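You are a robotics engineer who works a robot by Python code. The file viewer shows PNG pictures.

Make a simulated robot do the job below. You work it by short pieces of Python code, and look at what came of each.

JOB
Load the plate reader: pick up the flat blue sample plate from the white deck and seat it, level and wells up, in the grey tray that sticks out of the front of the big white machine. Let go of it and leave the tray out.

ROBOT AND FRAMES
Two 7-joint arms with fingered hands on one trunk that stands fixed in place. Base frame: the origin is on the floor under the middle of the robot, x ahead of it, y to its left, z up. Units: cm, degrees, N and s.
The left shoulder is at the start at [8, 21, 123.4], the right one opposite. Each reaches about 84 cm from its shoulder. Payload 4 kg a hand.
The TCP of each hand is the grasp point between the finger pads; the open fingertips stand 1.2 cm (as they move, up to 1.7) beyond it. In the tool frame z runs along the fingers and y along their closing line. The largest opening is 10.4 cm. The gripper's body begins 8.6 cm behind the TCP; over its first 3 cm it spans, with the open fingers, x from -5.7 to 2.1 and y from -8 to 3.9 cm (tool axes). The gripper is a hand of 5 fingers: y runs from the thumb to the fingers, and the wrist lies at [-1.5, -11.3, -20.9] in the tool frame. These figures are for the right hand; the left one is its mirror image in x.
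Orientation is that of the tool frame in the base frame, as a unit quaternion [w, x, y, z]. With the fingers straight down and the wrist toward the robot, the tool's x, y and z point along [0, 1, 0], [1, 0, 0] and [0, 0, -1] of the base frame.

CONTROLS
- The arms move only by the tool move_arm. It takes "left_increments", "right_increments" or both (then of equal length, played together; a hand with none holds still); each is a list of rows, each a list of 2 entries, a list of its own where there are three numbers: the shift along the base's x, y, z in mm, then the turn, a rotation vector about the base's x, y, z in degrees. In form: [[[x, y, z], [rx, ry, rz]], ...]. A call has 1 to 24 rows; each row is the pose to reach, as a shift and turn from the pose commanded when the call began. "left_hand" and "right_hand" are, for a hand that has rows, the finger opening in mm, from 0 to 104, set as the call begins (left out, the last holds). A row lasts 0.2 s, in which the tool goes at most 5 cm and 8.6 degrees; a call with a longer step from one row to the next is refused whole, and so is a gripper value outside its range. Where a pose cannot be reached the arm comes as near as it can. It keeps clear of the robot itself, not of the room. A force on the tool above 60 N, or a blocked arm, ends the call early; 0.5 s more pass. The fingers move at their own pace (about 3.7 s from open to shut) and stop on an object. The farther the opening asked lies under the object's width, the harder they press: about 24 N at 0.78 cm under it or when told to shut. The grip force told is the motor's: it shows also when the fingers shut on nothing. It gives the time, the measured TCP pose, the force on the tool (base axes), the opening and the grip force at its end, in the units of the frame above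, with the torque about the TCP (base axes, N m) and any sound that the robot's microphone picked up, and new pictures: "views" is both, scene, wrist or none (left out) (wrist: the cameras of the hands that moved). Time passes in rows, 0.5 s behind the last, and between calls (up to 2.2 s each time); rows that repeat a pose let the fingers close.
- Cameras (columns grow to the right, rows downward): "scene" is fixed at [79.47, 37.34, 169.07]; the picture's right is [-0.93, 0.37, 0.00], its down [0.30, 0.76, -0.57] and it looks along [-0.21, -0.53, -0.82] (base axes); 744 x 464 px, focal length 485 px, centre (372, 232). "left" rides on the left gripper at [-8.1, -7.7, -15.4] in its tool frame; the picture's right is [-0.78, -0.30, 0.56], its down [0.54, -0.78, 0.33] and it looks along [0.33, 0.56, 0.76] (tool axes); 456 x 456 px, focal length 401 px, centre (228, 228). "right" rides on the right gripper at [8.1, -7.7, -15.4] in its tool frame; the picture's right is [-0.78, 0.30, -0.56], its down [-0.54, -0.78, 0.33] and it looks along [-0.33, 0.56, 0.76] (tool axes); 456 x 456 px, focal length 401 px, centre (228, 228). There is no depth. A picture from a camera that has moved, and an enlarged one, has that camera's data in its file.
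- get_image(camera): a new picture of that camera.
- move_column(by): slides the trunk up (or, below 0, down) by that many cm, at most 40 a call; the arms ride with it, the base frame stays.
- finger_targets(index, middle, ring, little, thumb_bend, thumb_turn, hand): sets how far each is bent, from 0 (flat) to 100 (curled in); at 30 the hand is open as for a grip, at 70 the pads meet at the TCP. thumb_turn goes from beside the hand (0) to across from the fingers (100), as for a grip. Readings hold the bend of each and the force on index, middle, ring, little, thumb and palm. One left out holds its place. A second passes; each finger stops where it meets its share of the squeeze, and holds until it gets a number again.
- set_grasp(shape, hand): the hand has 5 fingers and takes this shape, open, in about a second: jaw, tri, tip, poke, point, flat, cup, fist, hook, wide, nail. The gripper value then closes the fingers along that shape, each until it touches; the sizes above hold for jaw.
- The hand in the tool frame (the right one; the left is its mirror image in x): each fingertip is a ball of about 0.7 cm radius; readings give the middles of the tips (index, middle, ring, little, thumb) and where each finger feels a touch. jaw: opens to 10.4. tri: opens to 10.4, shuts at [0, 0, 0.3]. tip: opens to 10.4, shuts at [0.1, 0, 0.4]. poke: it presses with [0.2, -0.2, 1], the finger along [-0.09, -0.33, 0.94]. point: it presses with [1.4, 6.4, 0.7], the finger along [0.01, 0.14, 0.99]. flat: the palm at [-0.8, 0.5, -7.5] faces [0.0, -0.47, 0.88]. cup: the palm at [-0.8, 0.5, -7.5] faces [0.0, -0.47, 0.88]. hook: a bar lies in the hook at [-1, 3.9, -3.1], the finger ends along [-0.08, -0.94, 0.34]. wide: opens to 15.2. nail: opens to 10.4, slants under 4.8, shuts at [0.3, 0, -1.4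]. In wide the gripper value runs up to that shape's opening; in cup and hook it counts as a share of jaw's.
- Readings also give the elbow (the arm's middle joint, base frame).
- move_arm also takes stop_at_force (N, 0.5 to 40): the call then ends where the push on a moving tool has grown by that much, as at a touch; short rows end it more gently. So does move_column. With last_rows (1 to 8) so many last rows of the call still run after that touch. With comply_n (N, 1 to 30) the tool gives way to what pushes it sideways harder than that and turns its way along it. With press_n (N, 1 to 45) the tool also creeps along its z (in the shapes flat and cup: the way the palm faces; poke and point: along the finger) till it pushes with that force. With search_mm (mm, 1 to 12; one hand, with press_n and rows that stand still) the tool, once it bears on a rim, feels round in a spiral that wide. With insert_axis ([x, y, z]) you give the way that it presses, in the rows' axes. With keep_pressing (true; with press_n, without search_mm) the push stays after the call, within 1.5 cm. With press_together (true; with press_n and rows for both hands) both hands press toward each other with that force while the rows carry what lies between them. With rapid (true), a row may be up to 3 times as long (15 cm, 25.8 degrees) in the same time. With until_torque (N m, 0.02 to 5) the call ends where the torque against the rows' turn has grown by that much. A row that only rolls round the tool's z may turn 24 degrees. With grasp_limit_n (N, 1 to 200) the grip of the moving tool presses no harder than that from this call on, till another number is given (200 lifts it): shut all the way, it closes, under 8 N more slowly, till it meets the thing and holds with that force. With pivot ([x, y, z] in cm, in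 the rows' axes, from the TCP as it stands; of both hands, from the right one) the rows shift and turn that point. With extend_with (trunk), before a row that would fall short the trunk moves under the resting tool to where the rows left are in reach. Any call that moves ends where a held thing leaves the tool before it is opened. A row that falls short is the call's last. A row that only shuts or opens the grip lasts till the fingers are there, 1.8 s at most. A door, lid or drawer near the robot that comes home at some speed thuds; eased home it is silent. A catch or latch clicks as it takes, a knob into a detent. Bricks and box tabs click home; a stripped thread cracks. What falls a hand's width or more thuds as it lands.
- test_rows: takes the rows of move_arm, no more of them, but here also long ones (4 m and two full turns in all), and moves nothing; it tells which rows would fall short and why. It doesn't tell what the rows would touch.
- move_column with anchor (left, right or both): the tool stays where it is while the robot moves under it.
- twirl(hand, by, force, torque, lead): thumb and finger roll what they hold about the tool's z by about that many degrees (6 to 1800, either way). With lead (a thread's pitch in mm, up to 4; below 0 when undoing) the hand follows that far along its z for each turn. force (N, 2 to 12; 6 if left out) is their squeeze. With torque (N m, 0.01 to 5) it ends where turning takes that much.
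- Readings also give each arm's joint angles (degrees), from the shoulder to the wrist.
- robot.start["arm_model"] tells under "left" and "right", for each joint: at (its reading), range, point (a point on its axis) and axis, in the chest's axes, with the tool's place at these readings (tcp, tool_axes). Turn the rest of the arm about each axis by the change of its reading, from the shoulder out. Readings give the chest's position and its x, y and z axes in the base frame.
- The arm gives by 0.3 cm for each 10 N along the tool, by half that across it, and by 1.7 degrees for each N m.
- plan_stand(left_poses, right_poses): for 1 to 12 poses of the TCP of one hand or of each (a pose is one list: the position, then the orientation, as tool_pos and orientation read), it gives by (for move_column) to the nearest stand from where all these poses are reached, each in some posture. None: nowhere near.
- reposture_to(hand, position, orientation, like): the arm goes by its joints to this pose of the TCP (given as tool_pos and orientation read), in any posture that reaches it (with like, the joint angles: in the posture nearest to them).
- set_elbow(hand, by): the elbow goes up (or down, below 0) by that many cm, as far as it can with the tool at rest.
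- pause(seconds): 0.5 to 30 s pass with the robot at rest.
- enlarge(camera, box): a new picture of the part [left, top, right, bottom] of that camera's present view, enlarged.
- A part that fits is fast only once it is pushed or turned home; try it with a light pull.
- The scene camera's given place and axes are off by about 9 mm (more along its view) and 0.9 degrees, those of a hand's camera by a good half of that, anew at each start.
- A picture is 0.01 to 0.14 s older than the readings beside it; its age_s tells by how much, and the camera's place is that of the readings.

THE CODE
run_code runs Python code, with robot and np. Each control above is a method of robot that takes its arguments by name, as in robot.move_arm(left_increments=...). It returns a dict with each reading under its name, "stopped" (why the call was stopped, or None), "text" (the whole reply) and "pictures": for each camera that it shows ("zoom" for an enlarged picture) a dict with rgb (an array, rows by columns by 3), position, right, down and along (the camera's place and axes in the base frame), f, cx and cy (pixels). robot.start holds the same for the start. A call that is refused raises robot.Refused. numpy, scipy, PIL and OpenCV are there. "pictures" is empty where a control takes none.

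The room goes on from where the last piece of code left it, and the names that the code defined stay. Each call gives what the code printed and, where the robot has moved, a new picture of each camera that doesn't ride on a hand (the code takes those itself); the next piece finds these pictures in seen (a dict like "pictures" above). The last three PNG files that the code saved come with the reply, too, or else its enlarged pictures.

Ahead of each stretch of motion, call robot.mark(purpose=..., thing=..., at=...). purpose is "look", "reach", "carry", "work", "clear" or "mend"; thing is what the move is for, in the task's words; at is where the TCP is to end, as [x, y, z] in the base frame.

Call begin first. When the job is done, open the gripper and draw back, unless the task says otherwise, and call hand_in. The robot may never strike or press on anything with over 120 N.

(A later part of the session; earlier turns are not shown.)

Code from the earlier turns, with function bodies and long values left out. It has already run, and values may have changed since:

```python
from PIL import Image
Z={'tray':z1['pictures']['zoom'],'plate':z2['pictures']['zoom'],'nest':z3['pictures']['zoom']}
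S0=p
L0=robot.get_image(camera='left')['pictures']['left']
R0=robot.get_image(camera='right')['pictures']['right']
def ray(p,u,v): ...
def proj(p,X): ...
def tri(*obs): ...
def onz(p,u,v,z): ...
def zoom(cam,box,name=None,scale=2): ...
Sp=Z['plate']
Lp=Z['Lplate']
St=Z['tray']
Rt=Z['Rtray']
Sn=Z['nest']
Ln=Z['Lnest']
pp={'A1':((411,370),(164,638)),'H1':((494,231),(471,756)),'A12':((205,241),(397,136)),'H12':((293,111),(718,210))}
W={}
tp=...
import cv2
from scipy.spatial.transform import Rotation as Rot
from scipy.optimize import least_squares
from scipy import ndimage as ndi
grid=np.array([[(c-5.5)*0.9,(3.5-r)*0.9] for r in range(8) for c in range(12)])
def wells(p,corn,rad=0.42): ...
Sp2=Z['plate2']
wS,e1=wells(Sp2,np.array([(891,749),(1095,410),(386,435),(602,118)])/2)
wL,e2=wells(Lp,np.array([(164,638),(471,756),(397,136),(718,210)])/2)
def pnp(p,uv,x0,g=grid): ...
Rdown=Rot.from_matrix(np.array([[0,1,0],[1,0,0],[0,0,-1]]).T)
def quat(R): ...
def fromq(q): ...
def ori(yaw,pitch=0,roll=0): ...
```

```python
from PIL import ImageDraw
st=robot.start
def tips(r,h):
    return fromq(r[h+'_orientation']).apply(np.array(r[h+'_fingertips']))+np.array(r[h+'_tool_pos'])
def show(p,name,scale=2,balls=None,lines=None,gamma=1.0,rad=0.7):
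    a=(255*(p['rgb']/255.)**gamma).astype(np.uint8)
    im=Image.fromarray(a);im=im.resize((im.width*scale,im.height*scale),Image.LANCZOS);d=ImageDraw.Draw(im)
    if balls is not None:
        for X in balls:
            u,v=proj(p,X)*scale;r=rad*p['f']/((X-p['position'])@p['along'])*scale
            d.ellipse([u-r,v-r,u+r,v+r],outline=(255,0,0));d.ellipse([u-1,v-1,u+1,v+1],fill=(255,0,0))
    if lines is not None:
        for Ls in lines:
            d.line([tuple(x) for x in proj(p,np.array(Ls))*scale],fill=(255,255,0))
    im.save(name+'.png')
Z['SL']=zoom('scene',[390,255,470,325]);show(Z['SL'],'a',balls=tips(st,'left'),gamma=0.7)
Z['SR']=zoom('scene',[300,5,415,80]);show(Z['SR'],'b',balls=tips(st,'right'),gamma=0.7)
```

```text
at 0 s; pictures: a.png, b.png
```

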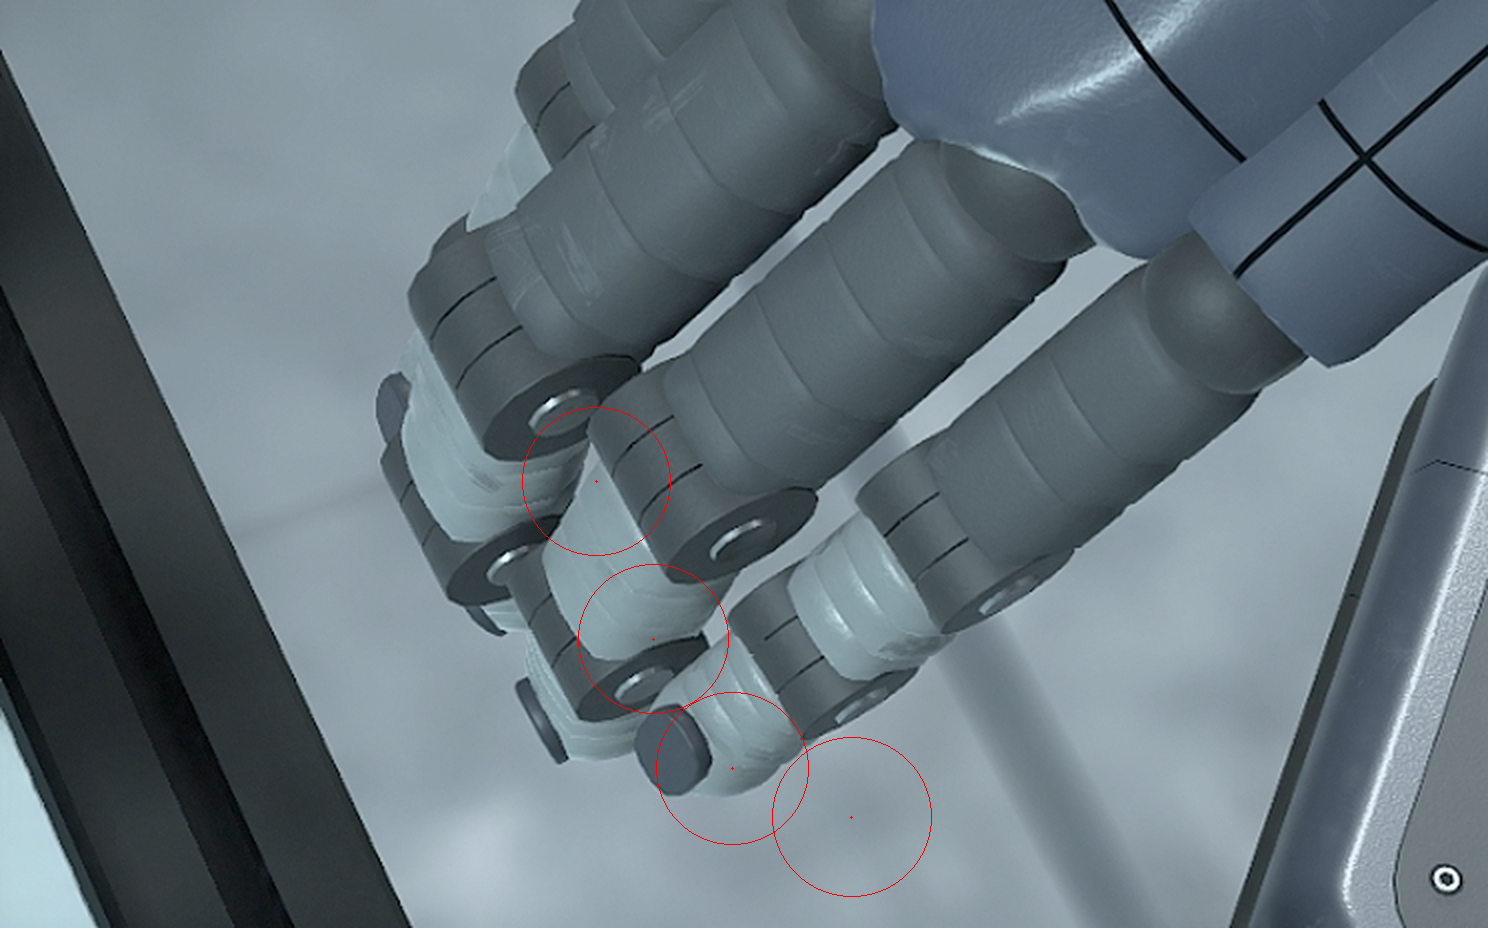

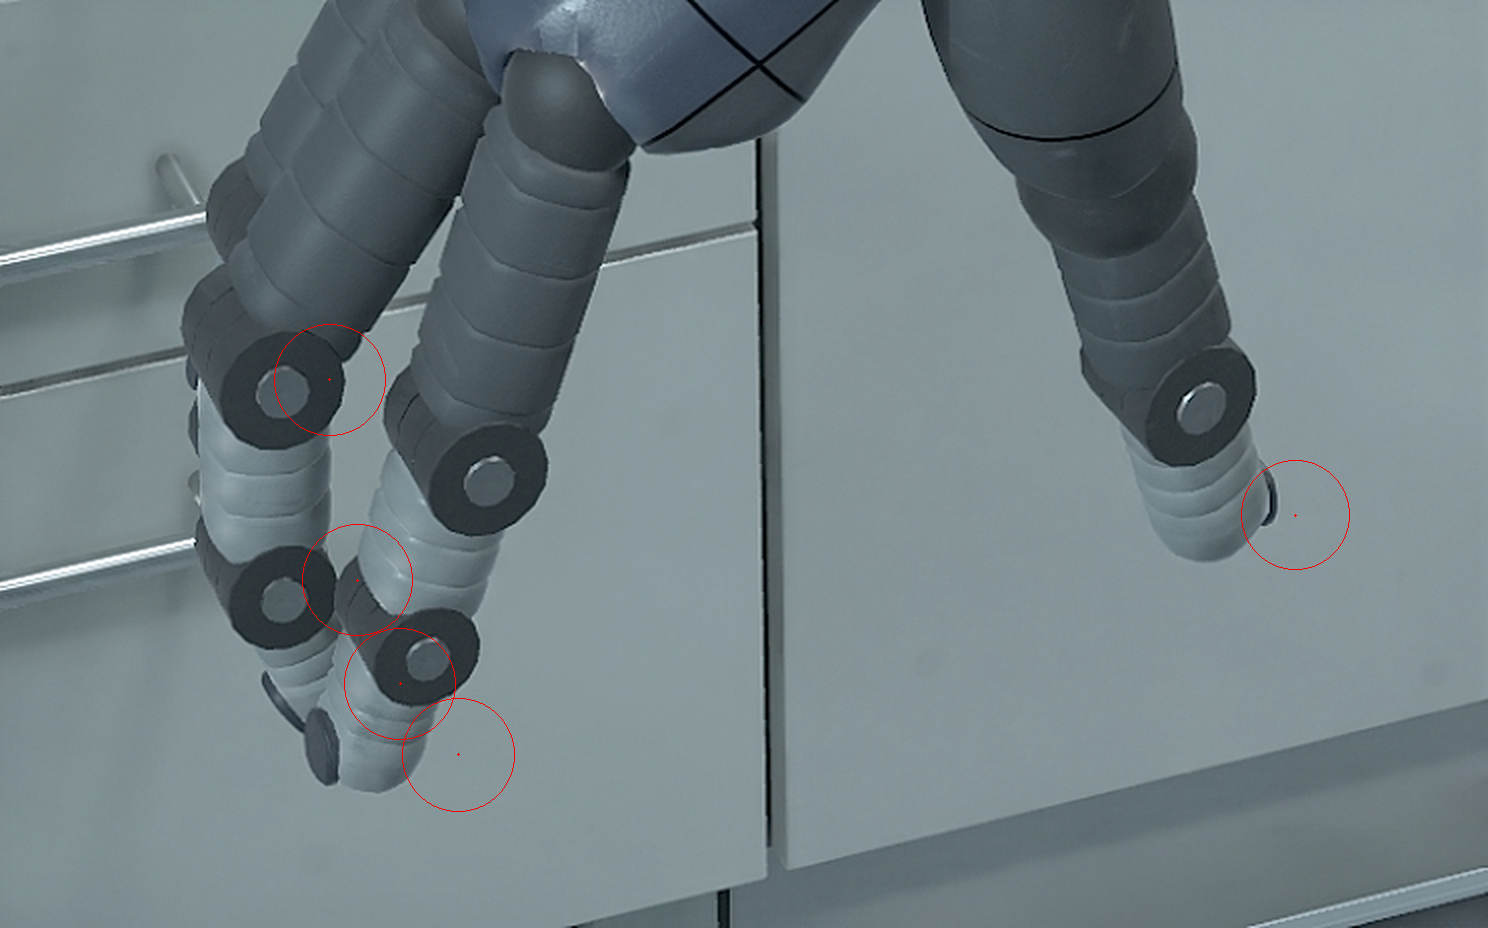

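```python
Z['Lf']=zoom('left',[125,175,225,275]);show(Z['Lf'],'a',balls=tips(st,'left'),gamma=0.7)
Z['Rf']=zoom('right',[225,165,325,265]);show(Z['Rf'],'b',balls=tips(st,'right'),gamma=0.7)
Z['Lt']=zoom('left',[200,366,290,456]);show(Z['Lt'],'c1',scale=1,balls=tips(st,'left'),gamma=0.6)
Z['Rth']=zoom('right',[145,366,235,456]);show(Z['Rth'],'c2',scale=1,balls=tips(st,'right'),gamma=0.6)
Image.fromarray(np.hstack([np.array(Image.open('c1.png')),np.array(Image.open('c2.png'))])).save('c.png')
import os;os.remove('c1.png');os.remove('c2.png')
```

```text
at 0 s; pictures: a.png, b.png, c.png
```

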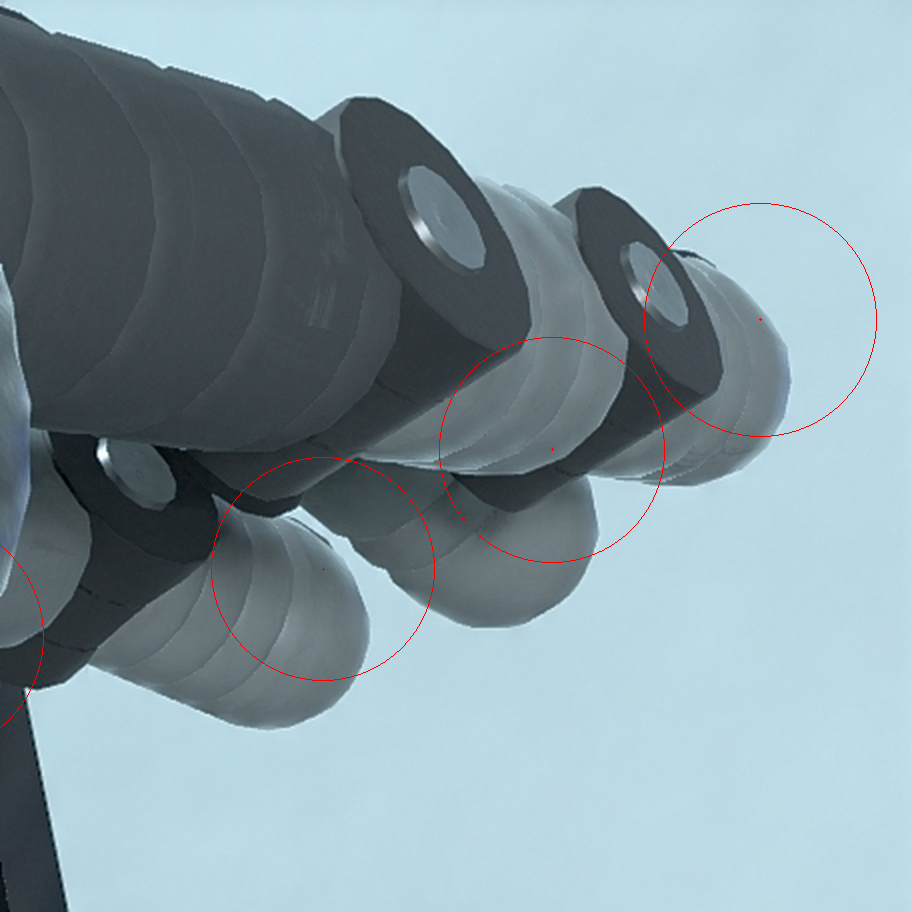

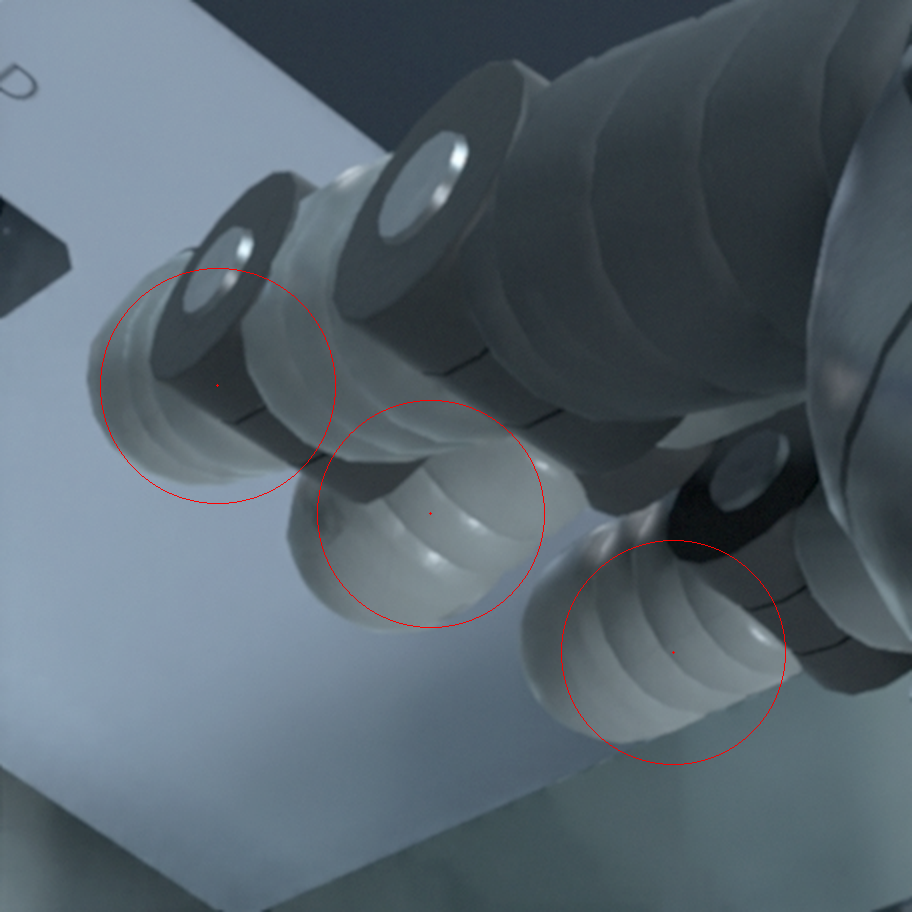

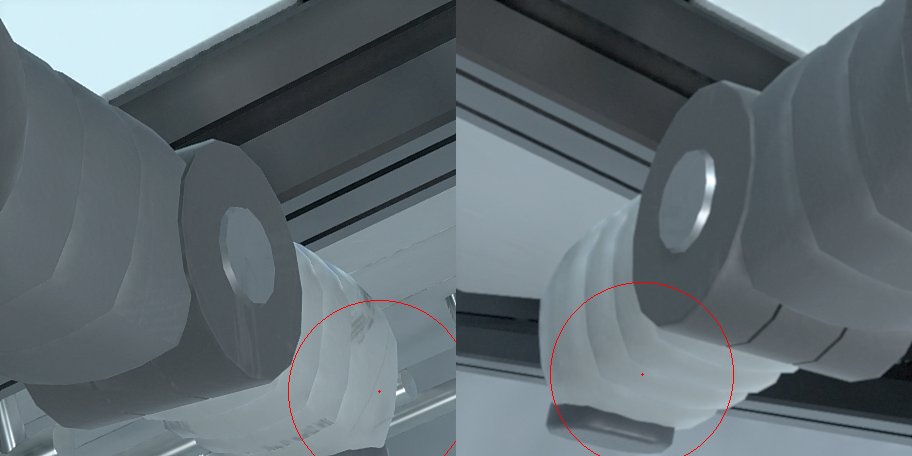

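```python
def corr(p,c):
    M=np.array([p['right'],p['down'],p['along']]).T
    U,_,Vt=np.linalg.svd(M);M=U@Vt
    M2=M@Rot.from_rotvec(np.radians(c[3:6])).as_matrix()
    q=dict(p);q['position']=np.array(p['position'])+M@c[:3];q['right'],q['down'],q['along']=M2.T
    return q
nom=np.array([[0.58,5.8,0.33],[-1.1,5.95,0.37],[-2.8,5.95,0.0],[-4.3,5.69,-1.88],[0,-5.9,0.22]])
TL=fromq(st['left_orientation']).apply(nom*[-1,1,1])+st['left_tool_pos']
TR=fromq(st['right_orientation']).apply(nom)+st['right_tool_pos']
known=[('L','Lf',TL[0],(674,370),2,.04),('L','Lf',TL[1],(488,518),2,.04),('L','Lf',TL[2],(261,621),2,.04),('L','Lt',TL[4],(303,360),1,.08),
('R','Rf',TR[0],(204,367),2,.04),('R','Rf',TR[1],(399,522),2,.04),('R','Rf',TR[2],(630,633),2,.04),('R','Rth',TR[4],(178,320),1,.08),
('S','SL',TL[3],(722,717),2,.1),('S','SL',TL[2],(600,684),2,.15),('S','SR',TR[0],(370,736),2,.1),('S','SR',TR[4],(1204,505),2,.1)]
pts={'n_fRl':[('S','Snest2',600,316),('R','Rnest',160,319)],'n_fRs':[('S','Snest2',622,177),('R','Rnest',272,474)],'n_fRc':[('S','Snest2',554,197),('R','Rnest',319,413)],
'n_nRs':[('S','Snest2',894,87),('R','Rnest',72,742)],'n_nRc':[('S','Snest2',958,65),('R','Rnest',14,813)],
'n_fLl':[('S','Snest2',703,598),('L','Lnest',778,274)],'n_fLc':[('S','Snest2',752,734),('L','Lnest',574,398)],'n_fLs':[('S','Snest2',824,708),('L','Lnest',636,474)],'n_nLs':[('S','Snest2',1113,603),('L','Lnest',888,803)],
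'screw':[('S','Snest2',489,806),('L','Lnest',428,151)],
't_fLc':[('S','tray2',607,772),('R','Rtray',311,220)],'t_fLs':[('S','tray2',682,750),('R','Rtray',284,261)],'t_fLl':[('S','tray2',569,653),('R','Rtray',414,291)],
't_fRl':[('S','tray2',489,407),('R','Rtray',629,441)],'t_fRc':[('S','tray2',451,299),('R','Rtray',721,504)],'t_fRs':[('S','tray2',523,282),('R','Rtray',703,543)],
't_nRs':[('S','tray2',800,204),('R','Rtray',622,729)],'t_nLs':[('S','tray2',979,659),('R','Rtray',164,440)]}
names=list(pts)
X0=np.array([tri(*[(Z[k],u/2,v/2) for c,k,u,v in pts[n]])[0] for n in names])
G3=np.c_[grid,np.zeros(96)]
def err(q,X,uv): return (proj(q,X)-uv)*((X-q['position'])@q['along'])/q['f']
def resid(x):
    C={'S':x[0:6],'L':x[6:12],'R':x[12:18]};pl=x[18:22];zn,zt,sc=x[22:25];X=x[25:].reshape(-1,3)
    r=[C['S']/[.6,.6,1.0,.6,.6,.6],C['L']/[.35,.35,.55,.35,.35,.35],C['R']/[.35,.35,.55,.35,.35,.35],[(sc-1)/0.002]]
    for c,k,P,uv,s,sg in known: r.append(err(corr(Z[k],C[c]),P,np.array(uv)/s)/sg)
    for n,P in zip(names,X):
        for c,k,u,v in pts[n]: r.append(err(corr(Z[k],C[c]),P,np.array([u,v])/2)/0.04)
        if n[:2]=='n_': r.append([(P[2]-zn)/0.01])
        if n[:2]=='t_': r.append([(P[2]-zt)/0.01])
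    Wd=Rot.from_euler('z',pl[3],degrees=True).apply(G3*sc)+pl[:3]
    r.append((proj(corr(Sp2,C['S']),Wd)-wS-0.5).ravel()/0.15);r.append((proj(corr(Lp,C['L']),Wd)-wL-0.5).ravel()/0.15)
    return np.concatenate([np.ravel(a) for a in r])
sol=least_squares(resid,np.r_[np.zeros(18),77,12,86,-52,85,95,1,X0.ravel()])
x=sol.x;sd=np.sqrt(np.diag(np.linalg.inv(sol.jac.T@sol.jac)))
CAL={'S':x[0:6],'L':x[6:12],'R':x[12:18]}
print(CAL,2*sol.cost);print('plate',x[18:25],sd[18:25])
for n,P in zip(names,x[25:].reshape(-1,3)):print(n,P)
print(sol.fun[:43])
```

```text
{'S': array([ 0.53,  0.37, -1.26, -0.22,  0.51, -0.07]), 'L': array([ 0.56, -0.35, -1.08, -0.01,  0.02,  0.17]), 'R': array([ 0.12,  0.11, -0.8 ,  0.1 , -0.05, -0.2 ])} 51.314920271962464
plate [ 76.68  11.74  86.48 -52.02  85.87  95.99   1.  ] [0.05 0.04 0.08 0.1  0.09 0.08 0.  ]
n_fRl [ 73.   -10.17  85.87]
n_fRs [ 71.5  -13.32  85.87]
n_fRc [ 73.04 -13.35  85.87]
n_nRs [ 65.23 -13.35  85.87]
n_nRc [ 63.69 -13.32  85.87]
n_fLl [73.02 -3.07 85.87]
n_fLc [73.04  0.17 85.87]
n_fLs [71.47  0.14 85.87]
n_nLs [65.23  0.15 85.87]
screw [78.38 -0.39 85.61]
t_fLc [ 78.52 -17.86  95.99]
t_fLs [ 76.97 -17.86  95.99]
t_fLl [ 78.51 -21.05  95.99]
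t_fRl [ 78.48 -28.13  95.99]
t_fRc [ 78.52 -31.38  95.99]
t_fRs [ 76.99 -31.32  95.99]
t_nRs [ 70.72 -31.35  95.99]
t_nLs [ 70.73 -17.86  95.99]
[ 0.88  0.62 -1.26 -0.37  0.86 -0.12  1.59 -1.01 -1.97 -0.04  0.06  0.47
  0.34  0.32 -1.45  0.3  -0.14 -0.58  0.51  1.02  1.54 -0.57 -2.02 -0.39
  0.75  0.17  0.01 -0.9   1.91  0.31 -1.86  0.4   0.09  0.23 -0.09 -0.39
  0.72  0.19  0.14 -0.03 -0.56 -0.32 -1.08]
at 0 s; pictures: none, as the robot has not moved
```

```python
cS=lambda p:corr(p,CAL['S']);cL=lambda p:corr(p,CAL['L']);cR=lambda p:corr(p,CAL['R'])
T2=cS(Z['tray2']);RT=cR(Z['Rtray']);S=cS(S0);R_=cR(R0);L_=cL(L0)
def t2(a,ua,b,ub): return tri((a,ua[0]/2,ua[1]/2),(b,ub[0]/2,ub[1]/2))
print('lip top R outer',t2(T2,(931,34),RT,(668,841)))
print('lip top R inner',t2(T2,(910,38),RT,(671,824)))
print('lip top L outer',t2(T2,(1153,556),RT,(80,482)))
print('lip top L inner',t2(T2,(1134,561),RT,(92,467)))
print('lip bottom L outer',t2(T2,(1171,676),RT,(32,543)))
for k,uv in {'nRl':(907,289),'nLl':(1003,524),'nLc':(1051,635),'nRc':(868,185)}.items(): print(k,onz(T2,uv[0]/2,uv[1]/2,95.99))
print('floor/lip',onz(T2,927/2,165/2,95.6),onz(T2,1130/2,660/2,95.6))
print('TRAY button',t2(T2,(333,362),R_,(356,160)))
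print('READ button',t2(S,(432,262),R_,(543,308)))
print('panel low left corner',t2(T2,(458,903),R_,(188,91)))
print('machine foot',onz(cS(Z['Snest2']),246/2,670/2,85),onz(R_,500/2,531/2,85),onz(RT,710/2,597/2,85))
print('scanner top',t2(cS(Z['Snest2']),(525,497),L_,(812,232)),t2(cS(Z['Snest2']),(340,548),L_,(783,190)))
print('deck edge',onz(S,826/2,794/2,85),onz(L_,635/2,670/2,85),t2(S,(826,794),L_,(635,670)))
print('nest base',onz(cS(Z['Snest2']),443/2,887/2,85.5),onz(cS(Z['Snest2']),1205/2,613/2,85.5))
def rect(c,yaw,a,b,z):
    Rz=Rot.from_euler('z',yaw,degrees=True)
    return Rz.apply([[a/2,b/2,0],[-a/2,b/2,0],[-a/2,-b/2,0],[a/2,-b/2,0],[a/2,b/2,0]])+[c[0],c[1],z]
pc=x[18:21].copy();pyaw=x[21]
ls=[rect(pc,pyaw,12.4,8.2,pc[2]),rect(pc,pyaw,12.78,8.55,pc[2]-1.44)]
show(cL(Lp),'a',lines=ls);show(cS(Sp2),'b',lines=ls)
Z['Lrail']=zoom('left',[230,240,456,456]);show(Z['Lrail'],'c',gamma=0.5)
```

```text
lip top R outer (array([ 67.1 , -32.46,  98.97]), [0.09709910398255789, 0.09709910398253874])
lip top R inner (array([ 67.54, -32.39,  99.03]), [0.04253423651965215, 0.042534236519647876])
lip top L outer (array([ 67.12, -16.8 ,  99.02]), [0.0413526652874515, 0.04135266528746777])
lip top L inner (array([ 67.53, -16.81,  99.05]), [0.06536410764100171, 0.06536410764100896])
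lip bottom L outer (array([ 67.09, -16.71,  95.1 ]), [0.0459981748461334, 0.045998174846141916])
nRl [ 69.24 -28.1   95.99]
nLl [ 69.23 -21.07  95.99]
nLc [ 69.17 -17.92  95.99]
nRc [ 69.17 -31.36  95.99]
floor/lip [ 67.72 -31.84  95.6 ] [ 67.8 -17.   95.6]
TRAY button (array([ 80.97, -18.07, 109.42]), [0.0376136062861895, 0.037613606286201244])
READ button (array([ 81.02, -30.96, 109.43]), [0.15550667002348312, 0.15550667002346402])
panel low left corner (array([ 81.77,  -9.24, 105.08]), [0.09009030190581767, 0.09009030190581951])
machine foot [82.15 -5.37 85.  ] [ 82.92 -46.53  85.  ] [ 82.86 -36.14  85.  ]
scanner top (array([76.06, -2.65, 93.28]), [0.020562527002565712, 0.020562527002573418]) (array([79.59, -3.  , 93.06]), [0.0013887517940392652, 0.0013887517940435468])
deck edge [63.09 18.65 85.  ] [62.91 18.42 85.  ] (array([63.02, 18.55, 84.59]), [0.008522375906818655, 0.008522375906825624])
nest base [79.72  0.86 85.5 ] [63.49  0.86 85.5 ]
at 0 s; pictures: a.png, b.png, c.png
```

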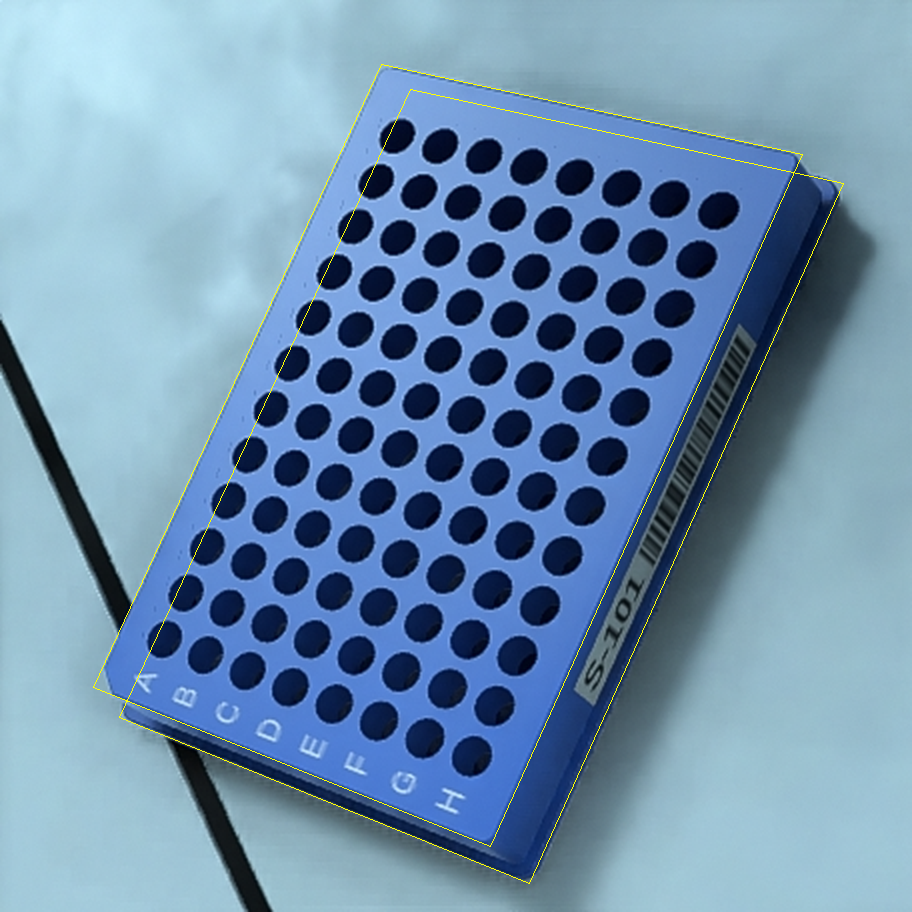

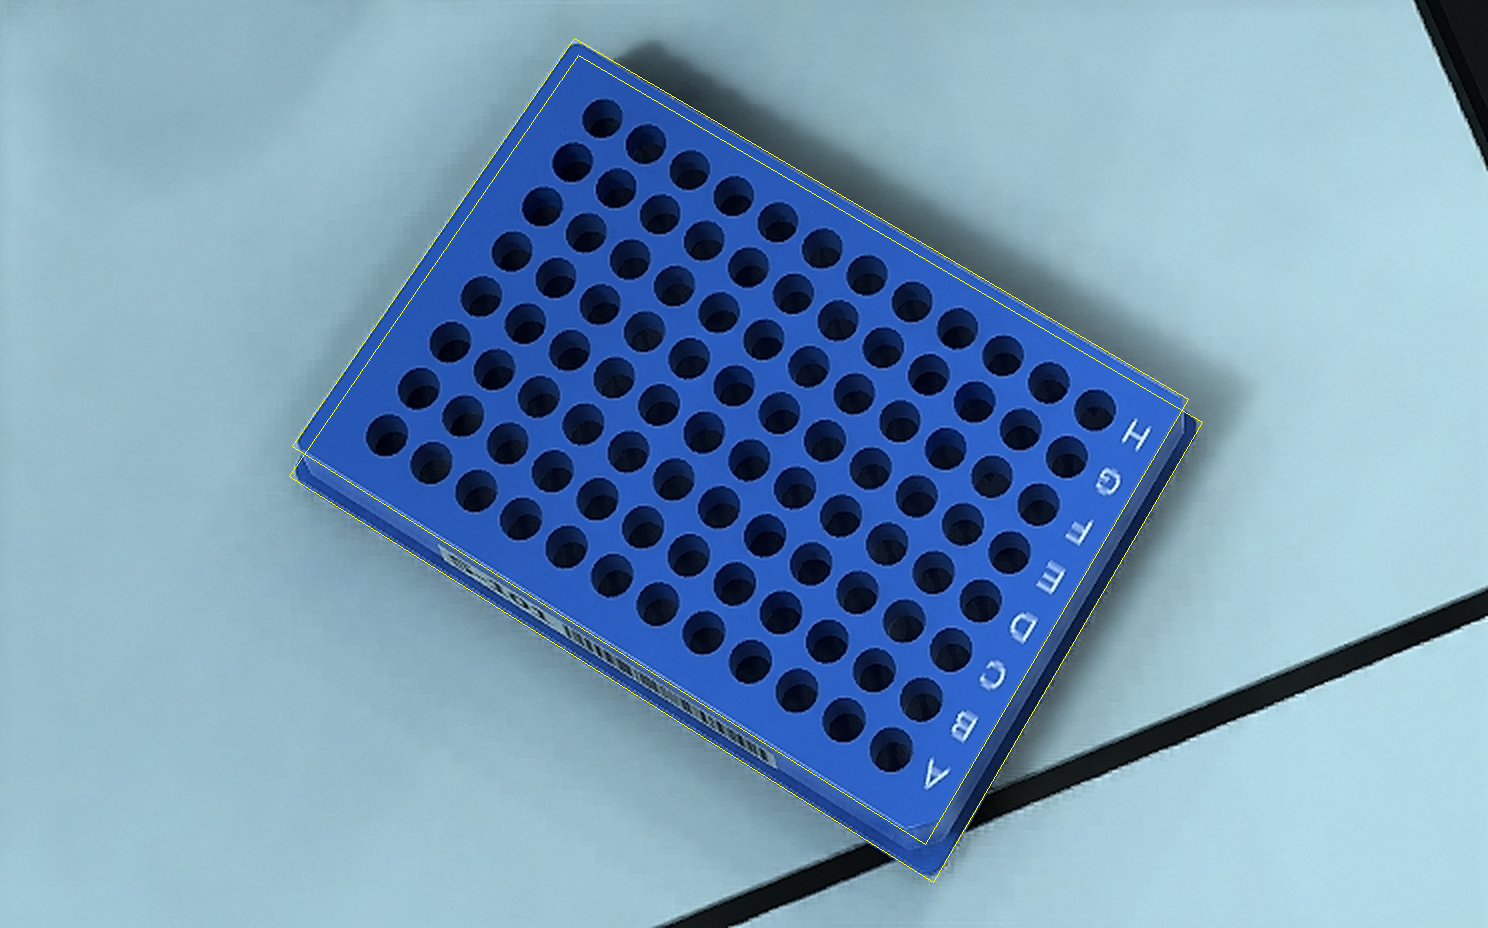

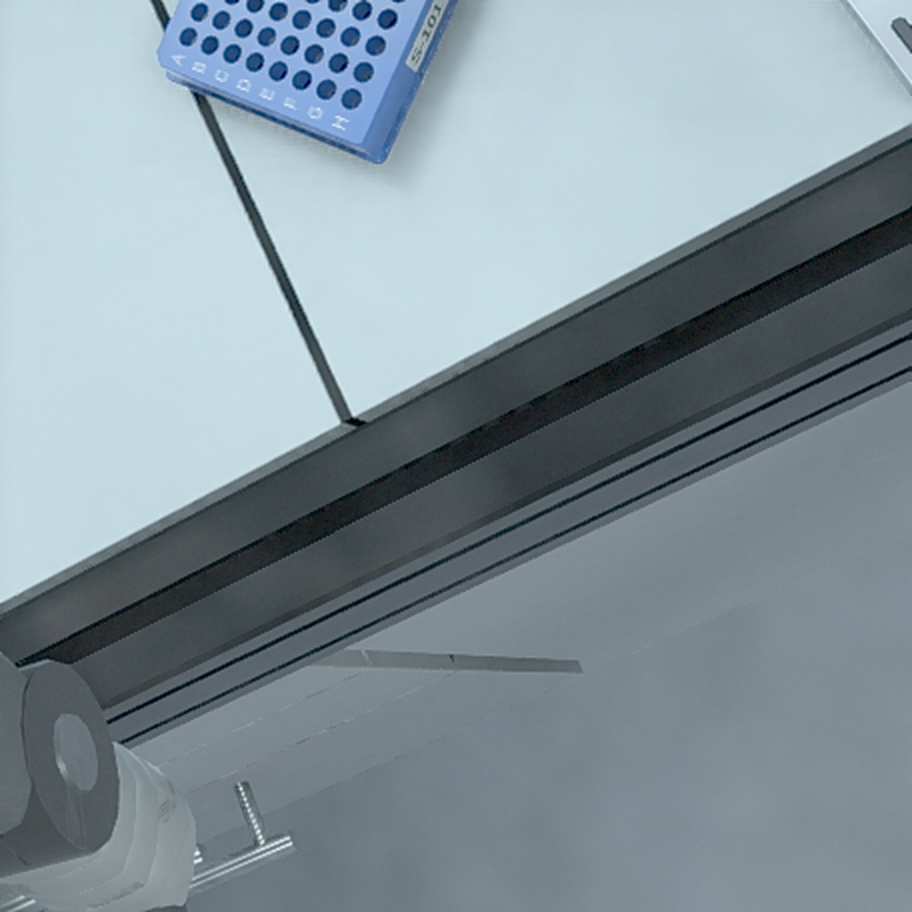

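```python
def wristd(h,P,R):
    s=1 if h=='left' else -1
    w=np.array(P)+R.apply([1.5*s,-11.3,-20.9]);return w,np.hypot(w[0]-8,w[1]-21*s)
gy=pyaw+90
ex=Rot.from_euler('z',gy,degrees=True).apply([0,1,0])
for off in (0,1,2,3):
  for pit,roll in ((2,0),(2,-5),(3,-7)):
    P=np.array([pc[0],pc[1],86.7])+ex*off;R=ori(gy,pit,roll)
    print(off,pit,roll,wristd('left',P,R),robot.plan_stand(left_poses=[list(P)+quat(R)])['text'],(R.apply(nom*[-1,1,1]))[:,2])
for P,yw in (([70.5,9.5,86.7],10),([69.5,9.5,86.7],10),([70.5,9.7,86.7],20),([70,9.5,86.7],15),([71,10,86.7],38)):
    R=ori(yw,1.5)
    print(P,yw,wristd('right',P,R),robot.plan_stand(right_poses=[list(P)+quat(R),[73.85,-24.1,102.5]+quat(ori(0,1.5))])['text'])
```

```text
0 2 0 (array([ 66.28,   5.52, 107.19]), np.float64(60.30218735078104)) by: None [-0.13 -0.16  0.21  2.08 -0.43]
0 2 -5 (array([ 65.17,   6.96, 106.98]), np.float64(58.86966020723319)) by: None [-0.08 -0.26 -0.04  1.7  -0.42]
0 3 -7 (array([ 64.46,   7.32, 106.64]), np.float64(58.09052867597503)) by: None [ 0.05 -0.19 -0.03  1.64 -0.53]
1 2 0 (array([ 65.67,   6.31, 107.19]), np.float64(59.508222534137126)) by: None [-0.13 -0.16  0.21  2.08 -0.43]
1 2 -5 (array([ 64.56,   7.75, 106.98]), np.float64(58.08737674348801)) by: None [-0.08 -0.26 -0.04  1.7  -0.42]
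1 3 -7 (array([ 63.84,   8.1 , 106.64]), np.float64(57.31017404219974)) by: None [ 0.05 -0.19 -0.03  1.64 -0.53]
2 2 0 (array([ 65.05,   7.1 , 107.19]), np.float64(58.72055261197798)) by: None [-0.13 -0.16  0.21  2.08 -0.43]
2 2 -5 (array([ 63.94,   8.54, 106.98]), np.float64(57.31186422517354)) by: None [-0.08 -0.26 -0.04  1.7  -0.42]
2 3 -7 (array([ 63.22,   8.89, 106.64]), np.float64(56.536736513882474)) by: -10.0 [ 0.05 -0.19 -0.03  1.64 -0.53]
3 2 0 (array([ 64.44,   7.89, 107.19]), np.float64(57.939434316704904)) by: None [-0.13 -0.16  0.21  2.08 -0.43]
3 2 -5 (array([ 63.32,   9.32, 106.98]), np.float64(56.54340125062819)) by: -10.0 [-0.08 -0.26 -0.04  1.7  -0.42]
3 3 -7 (array([ 62.61,   9.68, 106.64]), np.float64(55.77050387555342)) by: -10.0 [ 0.05 -0.19 -0.03  1.64 -0.53]
[70.5, 9.5, 86.7] 10 (array([ 59.1 ,   5.97, 107.3 ]), np.float64(57.776281442662295)) by: None
[69.5, 9.5, 86.7] 10 (array([ 58.1 ,   5.97, 107.3 ]), np.float64(56.893798909579225)) by: None
[70.5, 9.7, 86.7] 20 (array([ 59.88,   4.24, 107.3 ]), np.float64(57.69751205966511)) by: None
[70, 9.5, 86.7] 15 (array([ 58.95,   4.99, 107.3 ]), np.float64(57.1928289083938)) by: None
[71, 10, 86.7] 38 (array([ 62.59,   1.53, 107.3 ]), np.float64(59.056014394426505)) by: None
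at 0 s; pictures: scene
```

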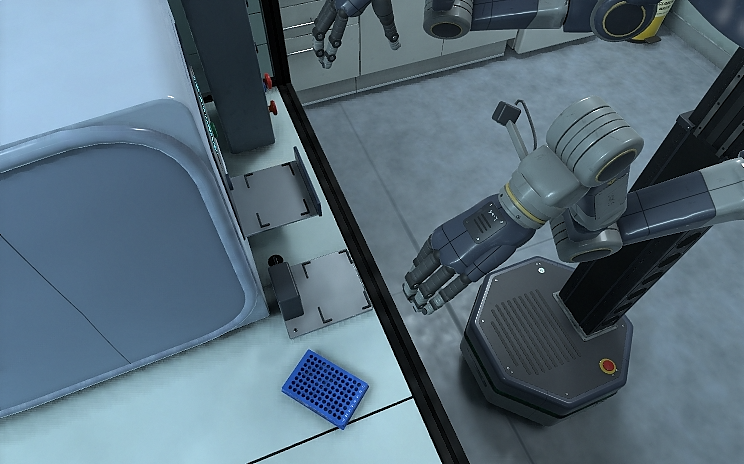

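```python
CMD={h:(np.array(st[h+'_tool_pos'],float),fromq(st[h+'_orientation'])) for h in ('left','right')}
def row(h,P,R):
    P0,R0_=CMD[h]
    return [[float(a) for a in (np.array(P)-P0)*10],[float(a) for a in np.degrees((R*R0_.inv()).as_rotvec())]]
up=np.array([0,0,15])
for off,pit,roll in ((0,2,0),(1,2,0),(2,2,0),(1,2,-5),(2,2,-5),(2,3,-7)):
    P=np.array([pc[0],pc[1],86.7])+ex*off;R=ori(gy,pit,roll)
    print(off,pit,roll,round(wristd('left',P,R)[1],1),robot.test_rows(left_increments=[row('left',P+up,R)])['text'])
for P,yw in (([70.5,9.5,86.7],10),([69.5,9.5,86.7],10),([70.5,9.7,86.7],20),([69,8.5,86.7],5),([71,10,86.7],38),([76.7,11.7,86.7],38)):
    R=ori(yw,1.5)
    print(P,yw,round(wristd('right',P,R)[1],1),robot.test_rows(left_increments=[row('left',[55,45,115],ori(0))]*2,right_increments=[[[0,0,0],[0,0,0]],row('right',P+up,R)])['text'])
```

```text
0 2 0 60.3 every row is in reach
left fingertips at the last pose, as now bent (base frame): [[81.6, 15.0, 101.7], [80.7, 16.4, 101.6], [79.7, 17.8, 102.0], [78.5, 18.8, 103.9], [72.0, 8.3, 101.4]]
1 2 0 59.5 every row is in reach
left fingertips at the last pose, as now bent (base frame): [[81.0, 15.8, 101.7], [80.0, 17.2, 101.6], [79.1, 18.6, 102.0], [77.9, 19.6, 103.9], [71.4, 9.1, 101.4]]
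2 2 0 58.7 every row is in reach
left fingertips at the last pose, as now bent (base frame): [[80.4, 16.6, 101.7], [79.4, 18.0, 101.6], [78.4, 19.4, 102.0], [77.2, 20.3, 103.9], [70.8, 9.9, 101.4]]
1 2 -5 58.1 every row is in reach
left fingertips at the last pose, as now bent (base frame): [[81.0, 15.8, 101.7], [80.1, 17.2, 101.5], [79.1, 18.6, 101.8], [77.8, 19.7, 103.5], [71.4, 9.1, 101.4]]
2 2 -5 57.3 every row is in reach
left fingertips at the last pose, as now bent (base frame): [[80.4, 16.6, 101.7], [79.4, 18.0, 101.5], [78.5, 19.4, 101.8], [77.2, 20.5, 103.5], [70.8, 9.9, 101.4]]
2 3 -7 56.5 every row is in reach
left fingertips at the last pose, as now bent (base frame): [[80.4, 16.6, 101.9], [79.5, 18.0, 101.6], [78.5, 19.4, 101.8], [77.1, 20.5, 103.5], [70.8, 9.9, 101.3]]
[70.5, 9.5, 86.7] 10 57.8 every row is in reach
left fingertips at the last pose, as now bent (base frame): [[60.8, 44.6, 114.8], [60.9, 46.3, 114.7], [61.0, 48.0, 115.1], [60.7, 49.5, 117.0], [49.1, 45.2, 114.9]]
right fingertips at the last pose, as now bent (base frame): [[76.1, 11.2, 101.6], [76.5, 9.6, 101.5], [76.7, 7.9, 101.9], [76.7, 6.4, 103.8], [64.6, 8.6, 101.4]]
[69.5, 9.5, 86.7] 10 56.9 every row is in reach
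left fingertips at the last pose, as now bent (base frame): [[60.8, 44.6, 114.8], [60.9, 46.3, 114.7], [61.0, 48.0, 115.1], [60.7, 49.5, 117.0], [49.1, 45.2, 114.9]]
right fingertips at the last pose, as now bent (base frame): [[75.1, 11.2, 101.6], [75.5, 9.6, 101.5], [75.7, 7.9, 101.9], [75.7, 6.4, 103.8], [63.6, 8.6, 101.4]]
[70.5, 9.7, 86.7] 20 57.7 every row is in reach
left fingertips at the last pose, as now bent (base frame): [[60.8, 44.6, 114.8], [60.9, 46.3, 114.7], [61.0, 48.0, 115.1], [60.7, 49.5, 117.0], [49.1, 45.2, 114.9]]
right fingertips at the last pose, as now bent (base frame): [[75.7, 12.4, 101.6], [76.4, 10.8, 101.5], [76.9, 9.2, 101.9], [77.2, 7.7, 103.8], [64.9, 7.8, 101.4]]
[69, 8.5, 86.7] 5 56.2 every row is in reach
left fingertips at the last pose, as now bent (base frame): [[60.8, 44.6, 114.8], [60.9, 46.3, 114.7], [61.0, 48.0, 115.1], [60.7, 49.5, 117.0], [49.1, 45.2, 114.9]]
right fingertips at the last pose, as now bent (base frame): [[74.7, 9.7, 101.6], [74.9, 8.0, 101.5], [75.1, 6.3, 101.9], [74.9, 4.8, 103.8], [63.1, 8.1, 101.4]]
[71, 10, 86.7] 38 59.1 every row is in reach
left fingertips at the last pose, as now bent (base frame): [[60.8, 44.6, 114.8], [60.9, 46.3, 114.7], [61.0, 48.0, 115.1], [60.7, 49.5, 117.0], [49.1, 45.2, 114.9]]
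right fingertips at the last pose, as now bent (base frame): [[75.2, 14.2, 101.6], [76.3, 12.9, 101.5], [77.3, 11.5, 101.9], [78.0, 10.2, 103.8], [66.3, 6.5, 101.4]]
[76.7, 11.7, 86.7] 38 65.0 right hand would fall short: row 2 (row 2: joint 4 at its end (1 is at the shoulder); short by 6.7 cm and 6.0 degrees; no clear posture reaches the last pose from here; with extend_with the robot looks for a place from which the rows are in reach)
left fingertips at the last pose, as now bent (base frame): [[60.8, 44.6, 114.8], [60.9, 46.3, 114.7], [61.0, 48.0, 115.1], [60.7, 49.5, 117.0], [49.1, 45.2, 114.9]]
right fingertips at the last pose, as now bent (base frame): [[80.9, 15.9, 101.6], [82.0, 14.6, 101.5], [83.0, 13.2, 101.9], [83.7, 11.9, 103.8], [72.0, 8.2, 101.4]]
at 0 s; pictures: scene
```

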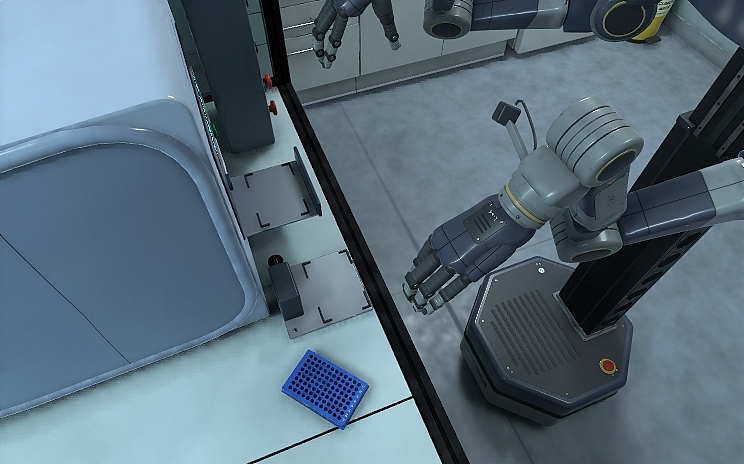

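```python
from scipy.spatial.transform import Slerp
from scipy.special import comb
def bez(ctrl,s):
    n=len(ctrl)-1;return sum(comb(n,i)*(1-s)**(n-i)*s**i*np.array(c,float) for i,c in enumerate(ctrl))
def path(h,ctrl,R,n,rs=(0,1)):
    P0,R0_=CMD[h];sl=Slerp([0,1],Rot.concatenate([R0_,R]));out=[]
    for i in range(1,n+1):
        t=i/n;s=t*t*(3-2*t)
        out.append((bez([P0]+list(ctrl),s),sl(np.clip((s-rs[0])/(rs[1]-rs[0]),0,1))))
    return out
def steps(h,ps):
    a=[CMD[h]]+ps
    return max(np.linalg.norm(b[0]-c[0]) for b,c in zip(a,a[1:])),max(np.degrees((c[1]*b[1].inv()).magnitude()) for b,c in zip(a,a[1:]))
def ypr(R):
    e=(R*Rdown.inv()).as_euler('ZYX',degrees=True);return np.array([e[0],-e[1],e[2]])
def rep(r,hs):
    print('stopped',r['stopped'],'clock',r.get('clock'),'chest',r.get('chest position'),{k:v for k,v in r.items() if 'sound' in k or 'heard' in k})
    for h in hs:
        print(h,'cmd',CMD[h][0],ypr(CMD[h][1]),'meas',r[h+'_tool_pos'],ypr(fromq(r[h+'_orientation'])))
        print({k[len(h)+1:]:v for k,v in r.items() if k.startswith(h) and k not in(h+'_tool_pos',h+'_orientation')})
def go(paths,**kw):
    global last
    r=robot.move_arm(**{h+'_increments':[row(h,*a) for a in ps] for h,ps in paths.items()},**kw)
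    for h,ps in paths.items():
        CMD[h]=ps[-1] if not r['stopped'] else (np.array(r[h+'_tool_pos'],float),fromq(r[h+'_orientation']))
    last=r;rep(r,paths);return r
PgL=np.array([pc[0],pc[1],86.7])+ex*0.8;RgL=ori(gy,1.5,-5)
robot.mark(purpose='reach',thing='blue sample plate',at=[float(a) for a in PgL])
r=robot.move_column(by=-13)
for h in CMD: CMD[h]=(CMD[h][0]+[0,0,-13],CMD[h][1])
rep(r,['left','right'])
ps=path('left',[PgL+[-3,0,9],PgL+[0,0,3.5]],RgL,12)
print(steps('left',ps));t=robot.test_rows(left_increments=[row('left',*a) for a in ps])['text'];print(t)
if t.startswith('every'):
    r=go({'left':ps},views='wrist');L1=r['pictures']['left'];r1=r
    show(cL(L1),'a',lines=ls,balls=tips(r,'left'))
```

```text
stopped None clock 2.2 chest [0.24, -0.05, 110.56] {}
left cmd [ 57.6   13.13 102.18] [-0.   -0.08 -0.08] meas [57.53, 13.23, 102.32] [ 0.   -0.08  0.08]
{'wrist_force': [0.3, -0.1, 0.1], 'torque': [-0.04, -0.03, -0.05], 'finger_gap': 10.36, 'gripper_force': 0.1, 'shape': 'jaw', 'bend': [30.0, 30.0, 30.0, 30.0, 30.0, 97.0], 'finger forces': [0.1, 0.1, 0.1, 0.1, 0.1, 0.0], 'fingertips': [[-0.56, 5.78, 0.33], [1.12, 5.96, 0.38], [2.74, 5.95, 0.0], [4.3, 5.73, -1.89], [0.06, -5.9, 0.22]], 'joint angles': [-21.0, 66.1, 16.1, 87.6, -22.1, -112.8, -6.7], 'elbow': [32.98, 10.55, 96.4]}
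right cmd [ 55.67 -24.86 109.89] [ 0.08 -0.08  0.08] meas [55.62, -24.83, 109.78] [ 0.08 -0.08  0.08]
{'wrist_force': [-0.1, -0.2, -0.4], 'torque': [0.02, 0.01, -0.03], 'finger_gap': 10.36, 'gripper_force': 0.0, 'shape': 'jaw', 'bend': [30.0, 30.0, 30.0, 30.0, 30.0, 97.0], 'finger forces': [0.1, 0.1, 0.0, 0.0, 0.0, 0.0], 'fingertips': [[0.59, 5.77, 0.33], [-1.09, 5.97, 0.36], [-2.85, 5.92, 0.01], [-4.29, 5.65, -1.87], [0.02, -5.85, 0.22]], 'joint angles': [32.0, 83.8, -31.5, 84.5, 46.0, -113.8, 22.0], 'elbow': [32.87, -37.4, 105.61]}
(np.float64(3.0720183749684757), np.float64(4.737386602120123))
every row is in reach
left fingertips at the last pose, as now bent (base frame): [[81.1, 15.6, 90.2], [80.2, 17.0, 90.0], [79.2, 18.4, 90.2], [77.9, 19.5, 92.0], [71.5, 8.9, 89.9]]
stopped None clock 5.5 chest [0.38, 0.04, 110.56] {}
left cmd [76.19 12.37 90.2 ] [37.98  1.5  -5.  ] meas [76.25, 12.47, 90.16] [38.08  1.85 -4.84]
{'wrist_force': [-0.7, -0.2, -0.5], 'torque': [0.0, -0.02, 0.0], 'finger_gap': 10.38, 'gripper_force': 0.1, 'shape': 'jaw', 'bend': [30.0, 30.0, 30.0, 30.0, 30.0, 97.0], 'finger forces': [0.1, 0.0, 0.1, 0.0, 0.0, 0.0], 'fingertips': [[-0.56, 5.78, 0.33], [1.12, 5.96, 0.38], [2.74, 5.95, 0.0], [4.3, 5.73, -1.89], [0.06, -5.9, 0.22]], 'joint angles': [-16.0, 78.4, 13.4, 24.4, -39.6, -72.7, 51.2], 'elbow': [35.83, 12.55, 102.71], "joints allow a turn about the tool's z of": [80.0, -10.0]}
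at 6 s; pictures: scene, a.png
```

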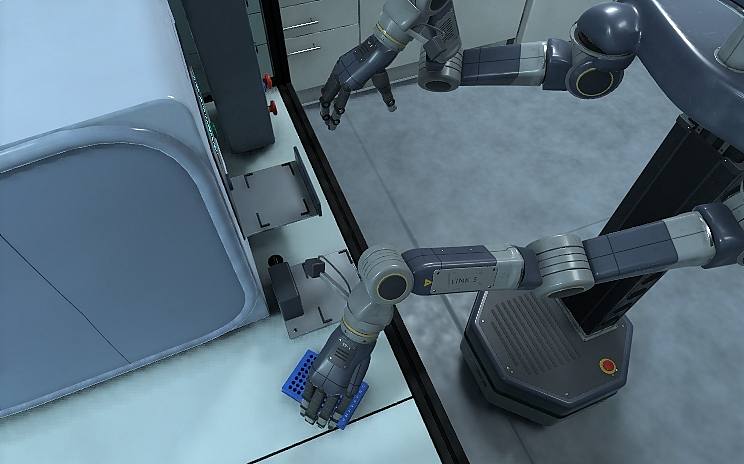

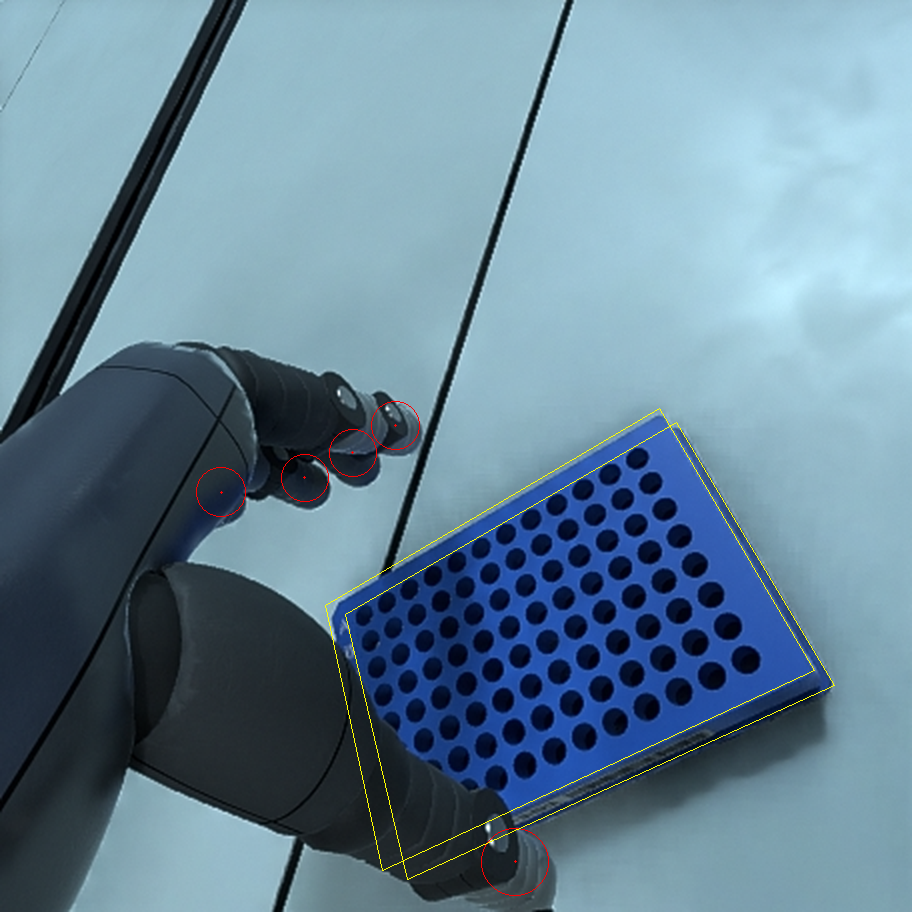

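```python
def blobs(p,X):
    rgb=cv2.GaussianBlur(p['rgb'].astype(np.float32),(0,0),0.7);B=rgb[:,:,2]
    pit=0.9*p['f']/((np.array(X)-p['position'])@p['along'])
    k=int(pit*1.3)|1
    bg=cv2.morphologyEx(B,cv2.MORPH_CLOSE,cv2.getStructuringElement(cv2.MORPH_ELLIPSE,(k,k)))
    m=(B<0.62*bg);lab,n=ndi.label(m);out=[]
    for i,sl in enumerate(ndi.find_objects(lab)):
        mm=lab==i+1;a=mm.sum()
        if not 0.1*pit**2<a<0.75*pit**2: continue
        ys,xs=np.nonzero(mm)
        if xs.min()==0 or ys.min()==0 or xs.max()==B.shape[1]-1 or ys.max()==B.shape[0]-1: continue
        ev=np.linalg.eigvalsh(np.cov(xs,ys))
        if ev[0]<0.2*ev[1] or a<0.95*4*np.pi*np.sqrt(ev[0]*ev[1]): continue
        ring=ndi.binary_dilation(mm,iterations=3)&~ndi.binary_dilation(mm,iterations=1)
        if np.mean(rgb[ring][:,2]>1.3*rgb[ring][:,0])<0.9: continue
        out.append((xs.mean(),ys.mean()))
    return np.array(out)
def platepts(x6): return Rot.from_euler('ZYX',x6[3:],degrees=True).apply(G3)+x6[:3]
def findplate(p,x6):
    x6=np.array(x6,float);b=blobs(p,x6[:3]);pit=0.9*p['f']/((x6[:3]-p['position'])@p['along'])
    for th in (0.45,0.3,0.12,0.06):
        uv=proj(p,platepts(x6))-0.5;D=np.linalg.norm(b[:,None]-uv[None],axis=2);j=D.argmin(1);ok=D.min(1)<th*pit
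        f=lambda x:(proj(p,platepts(x)[j[ok]])-0.5-b[ok]).ravel()
        rr=least_squares(f,x6,loss='soft_l1');x6=rr.x
    print('  plate',x6,'n',ok.sum(),'/',len(b),'rms',round(rr.fun.std(),2))
    return x6,j[ok],b[ok]
def outline(x6):
    R=Rot.from_euler('ZYX',x6[3:],degrees=True)
    return [R.apply(rect([0,0],0,12.3,8.1,0))+x6[:3],R.apply(rect([0,0],0,12.78,8.55,-1.44))+x6[:3]]
x1,j1,b1=findplate(cL(L1),[*pc,pyaw,0,0])
R1=robot.get_image(camera='right')['pictures']['right']
tc=np.array([73.85,-24.6])
gl=[rect(tc,0,9.3,13.5,95.99)]
show(cR(R1),'a',lines=gl)
```

```text
plate [ 76.65  11.7   86.36 -52.11   0.     0.04] n 88 / 90 rms 0.09
at 6 s; pictures: a.png
```

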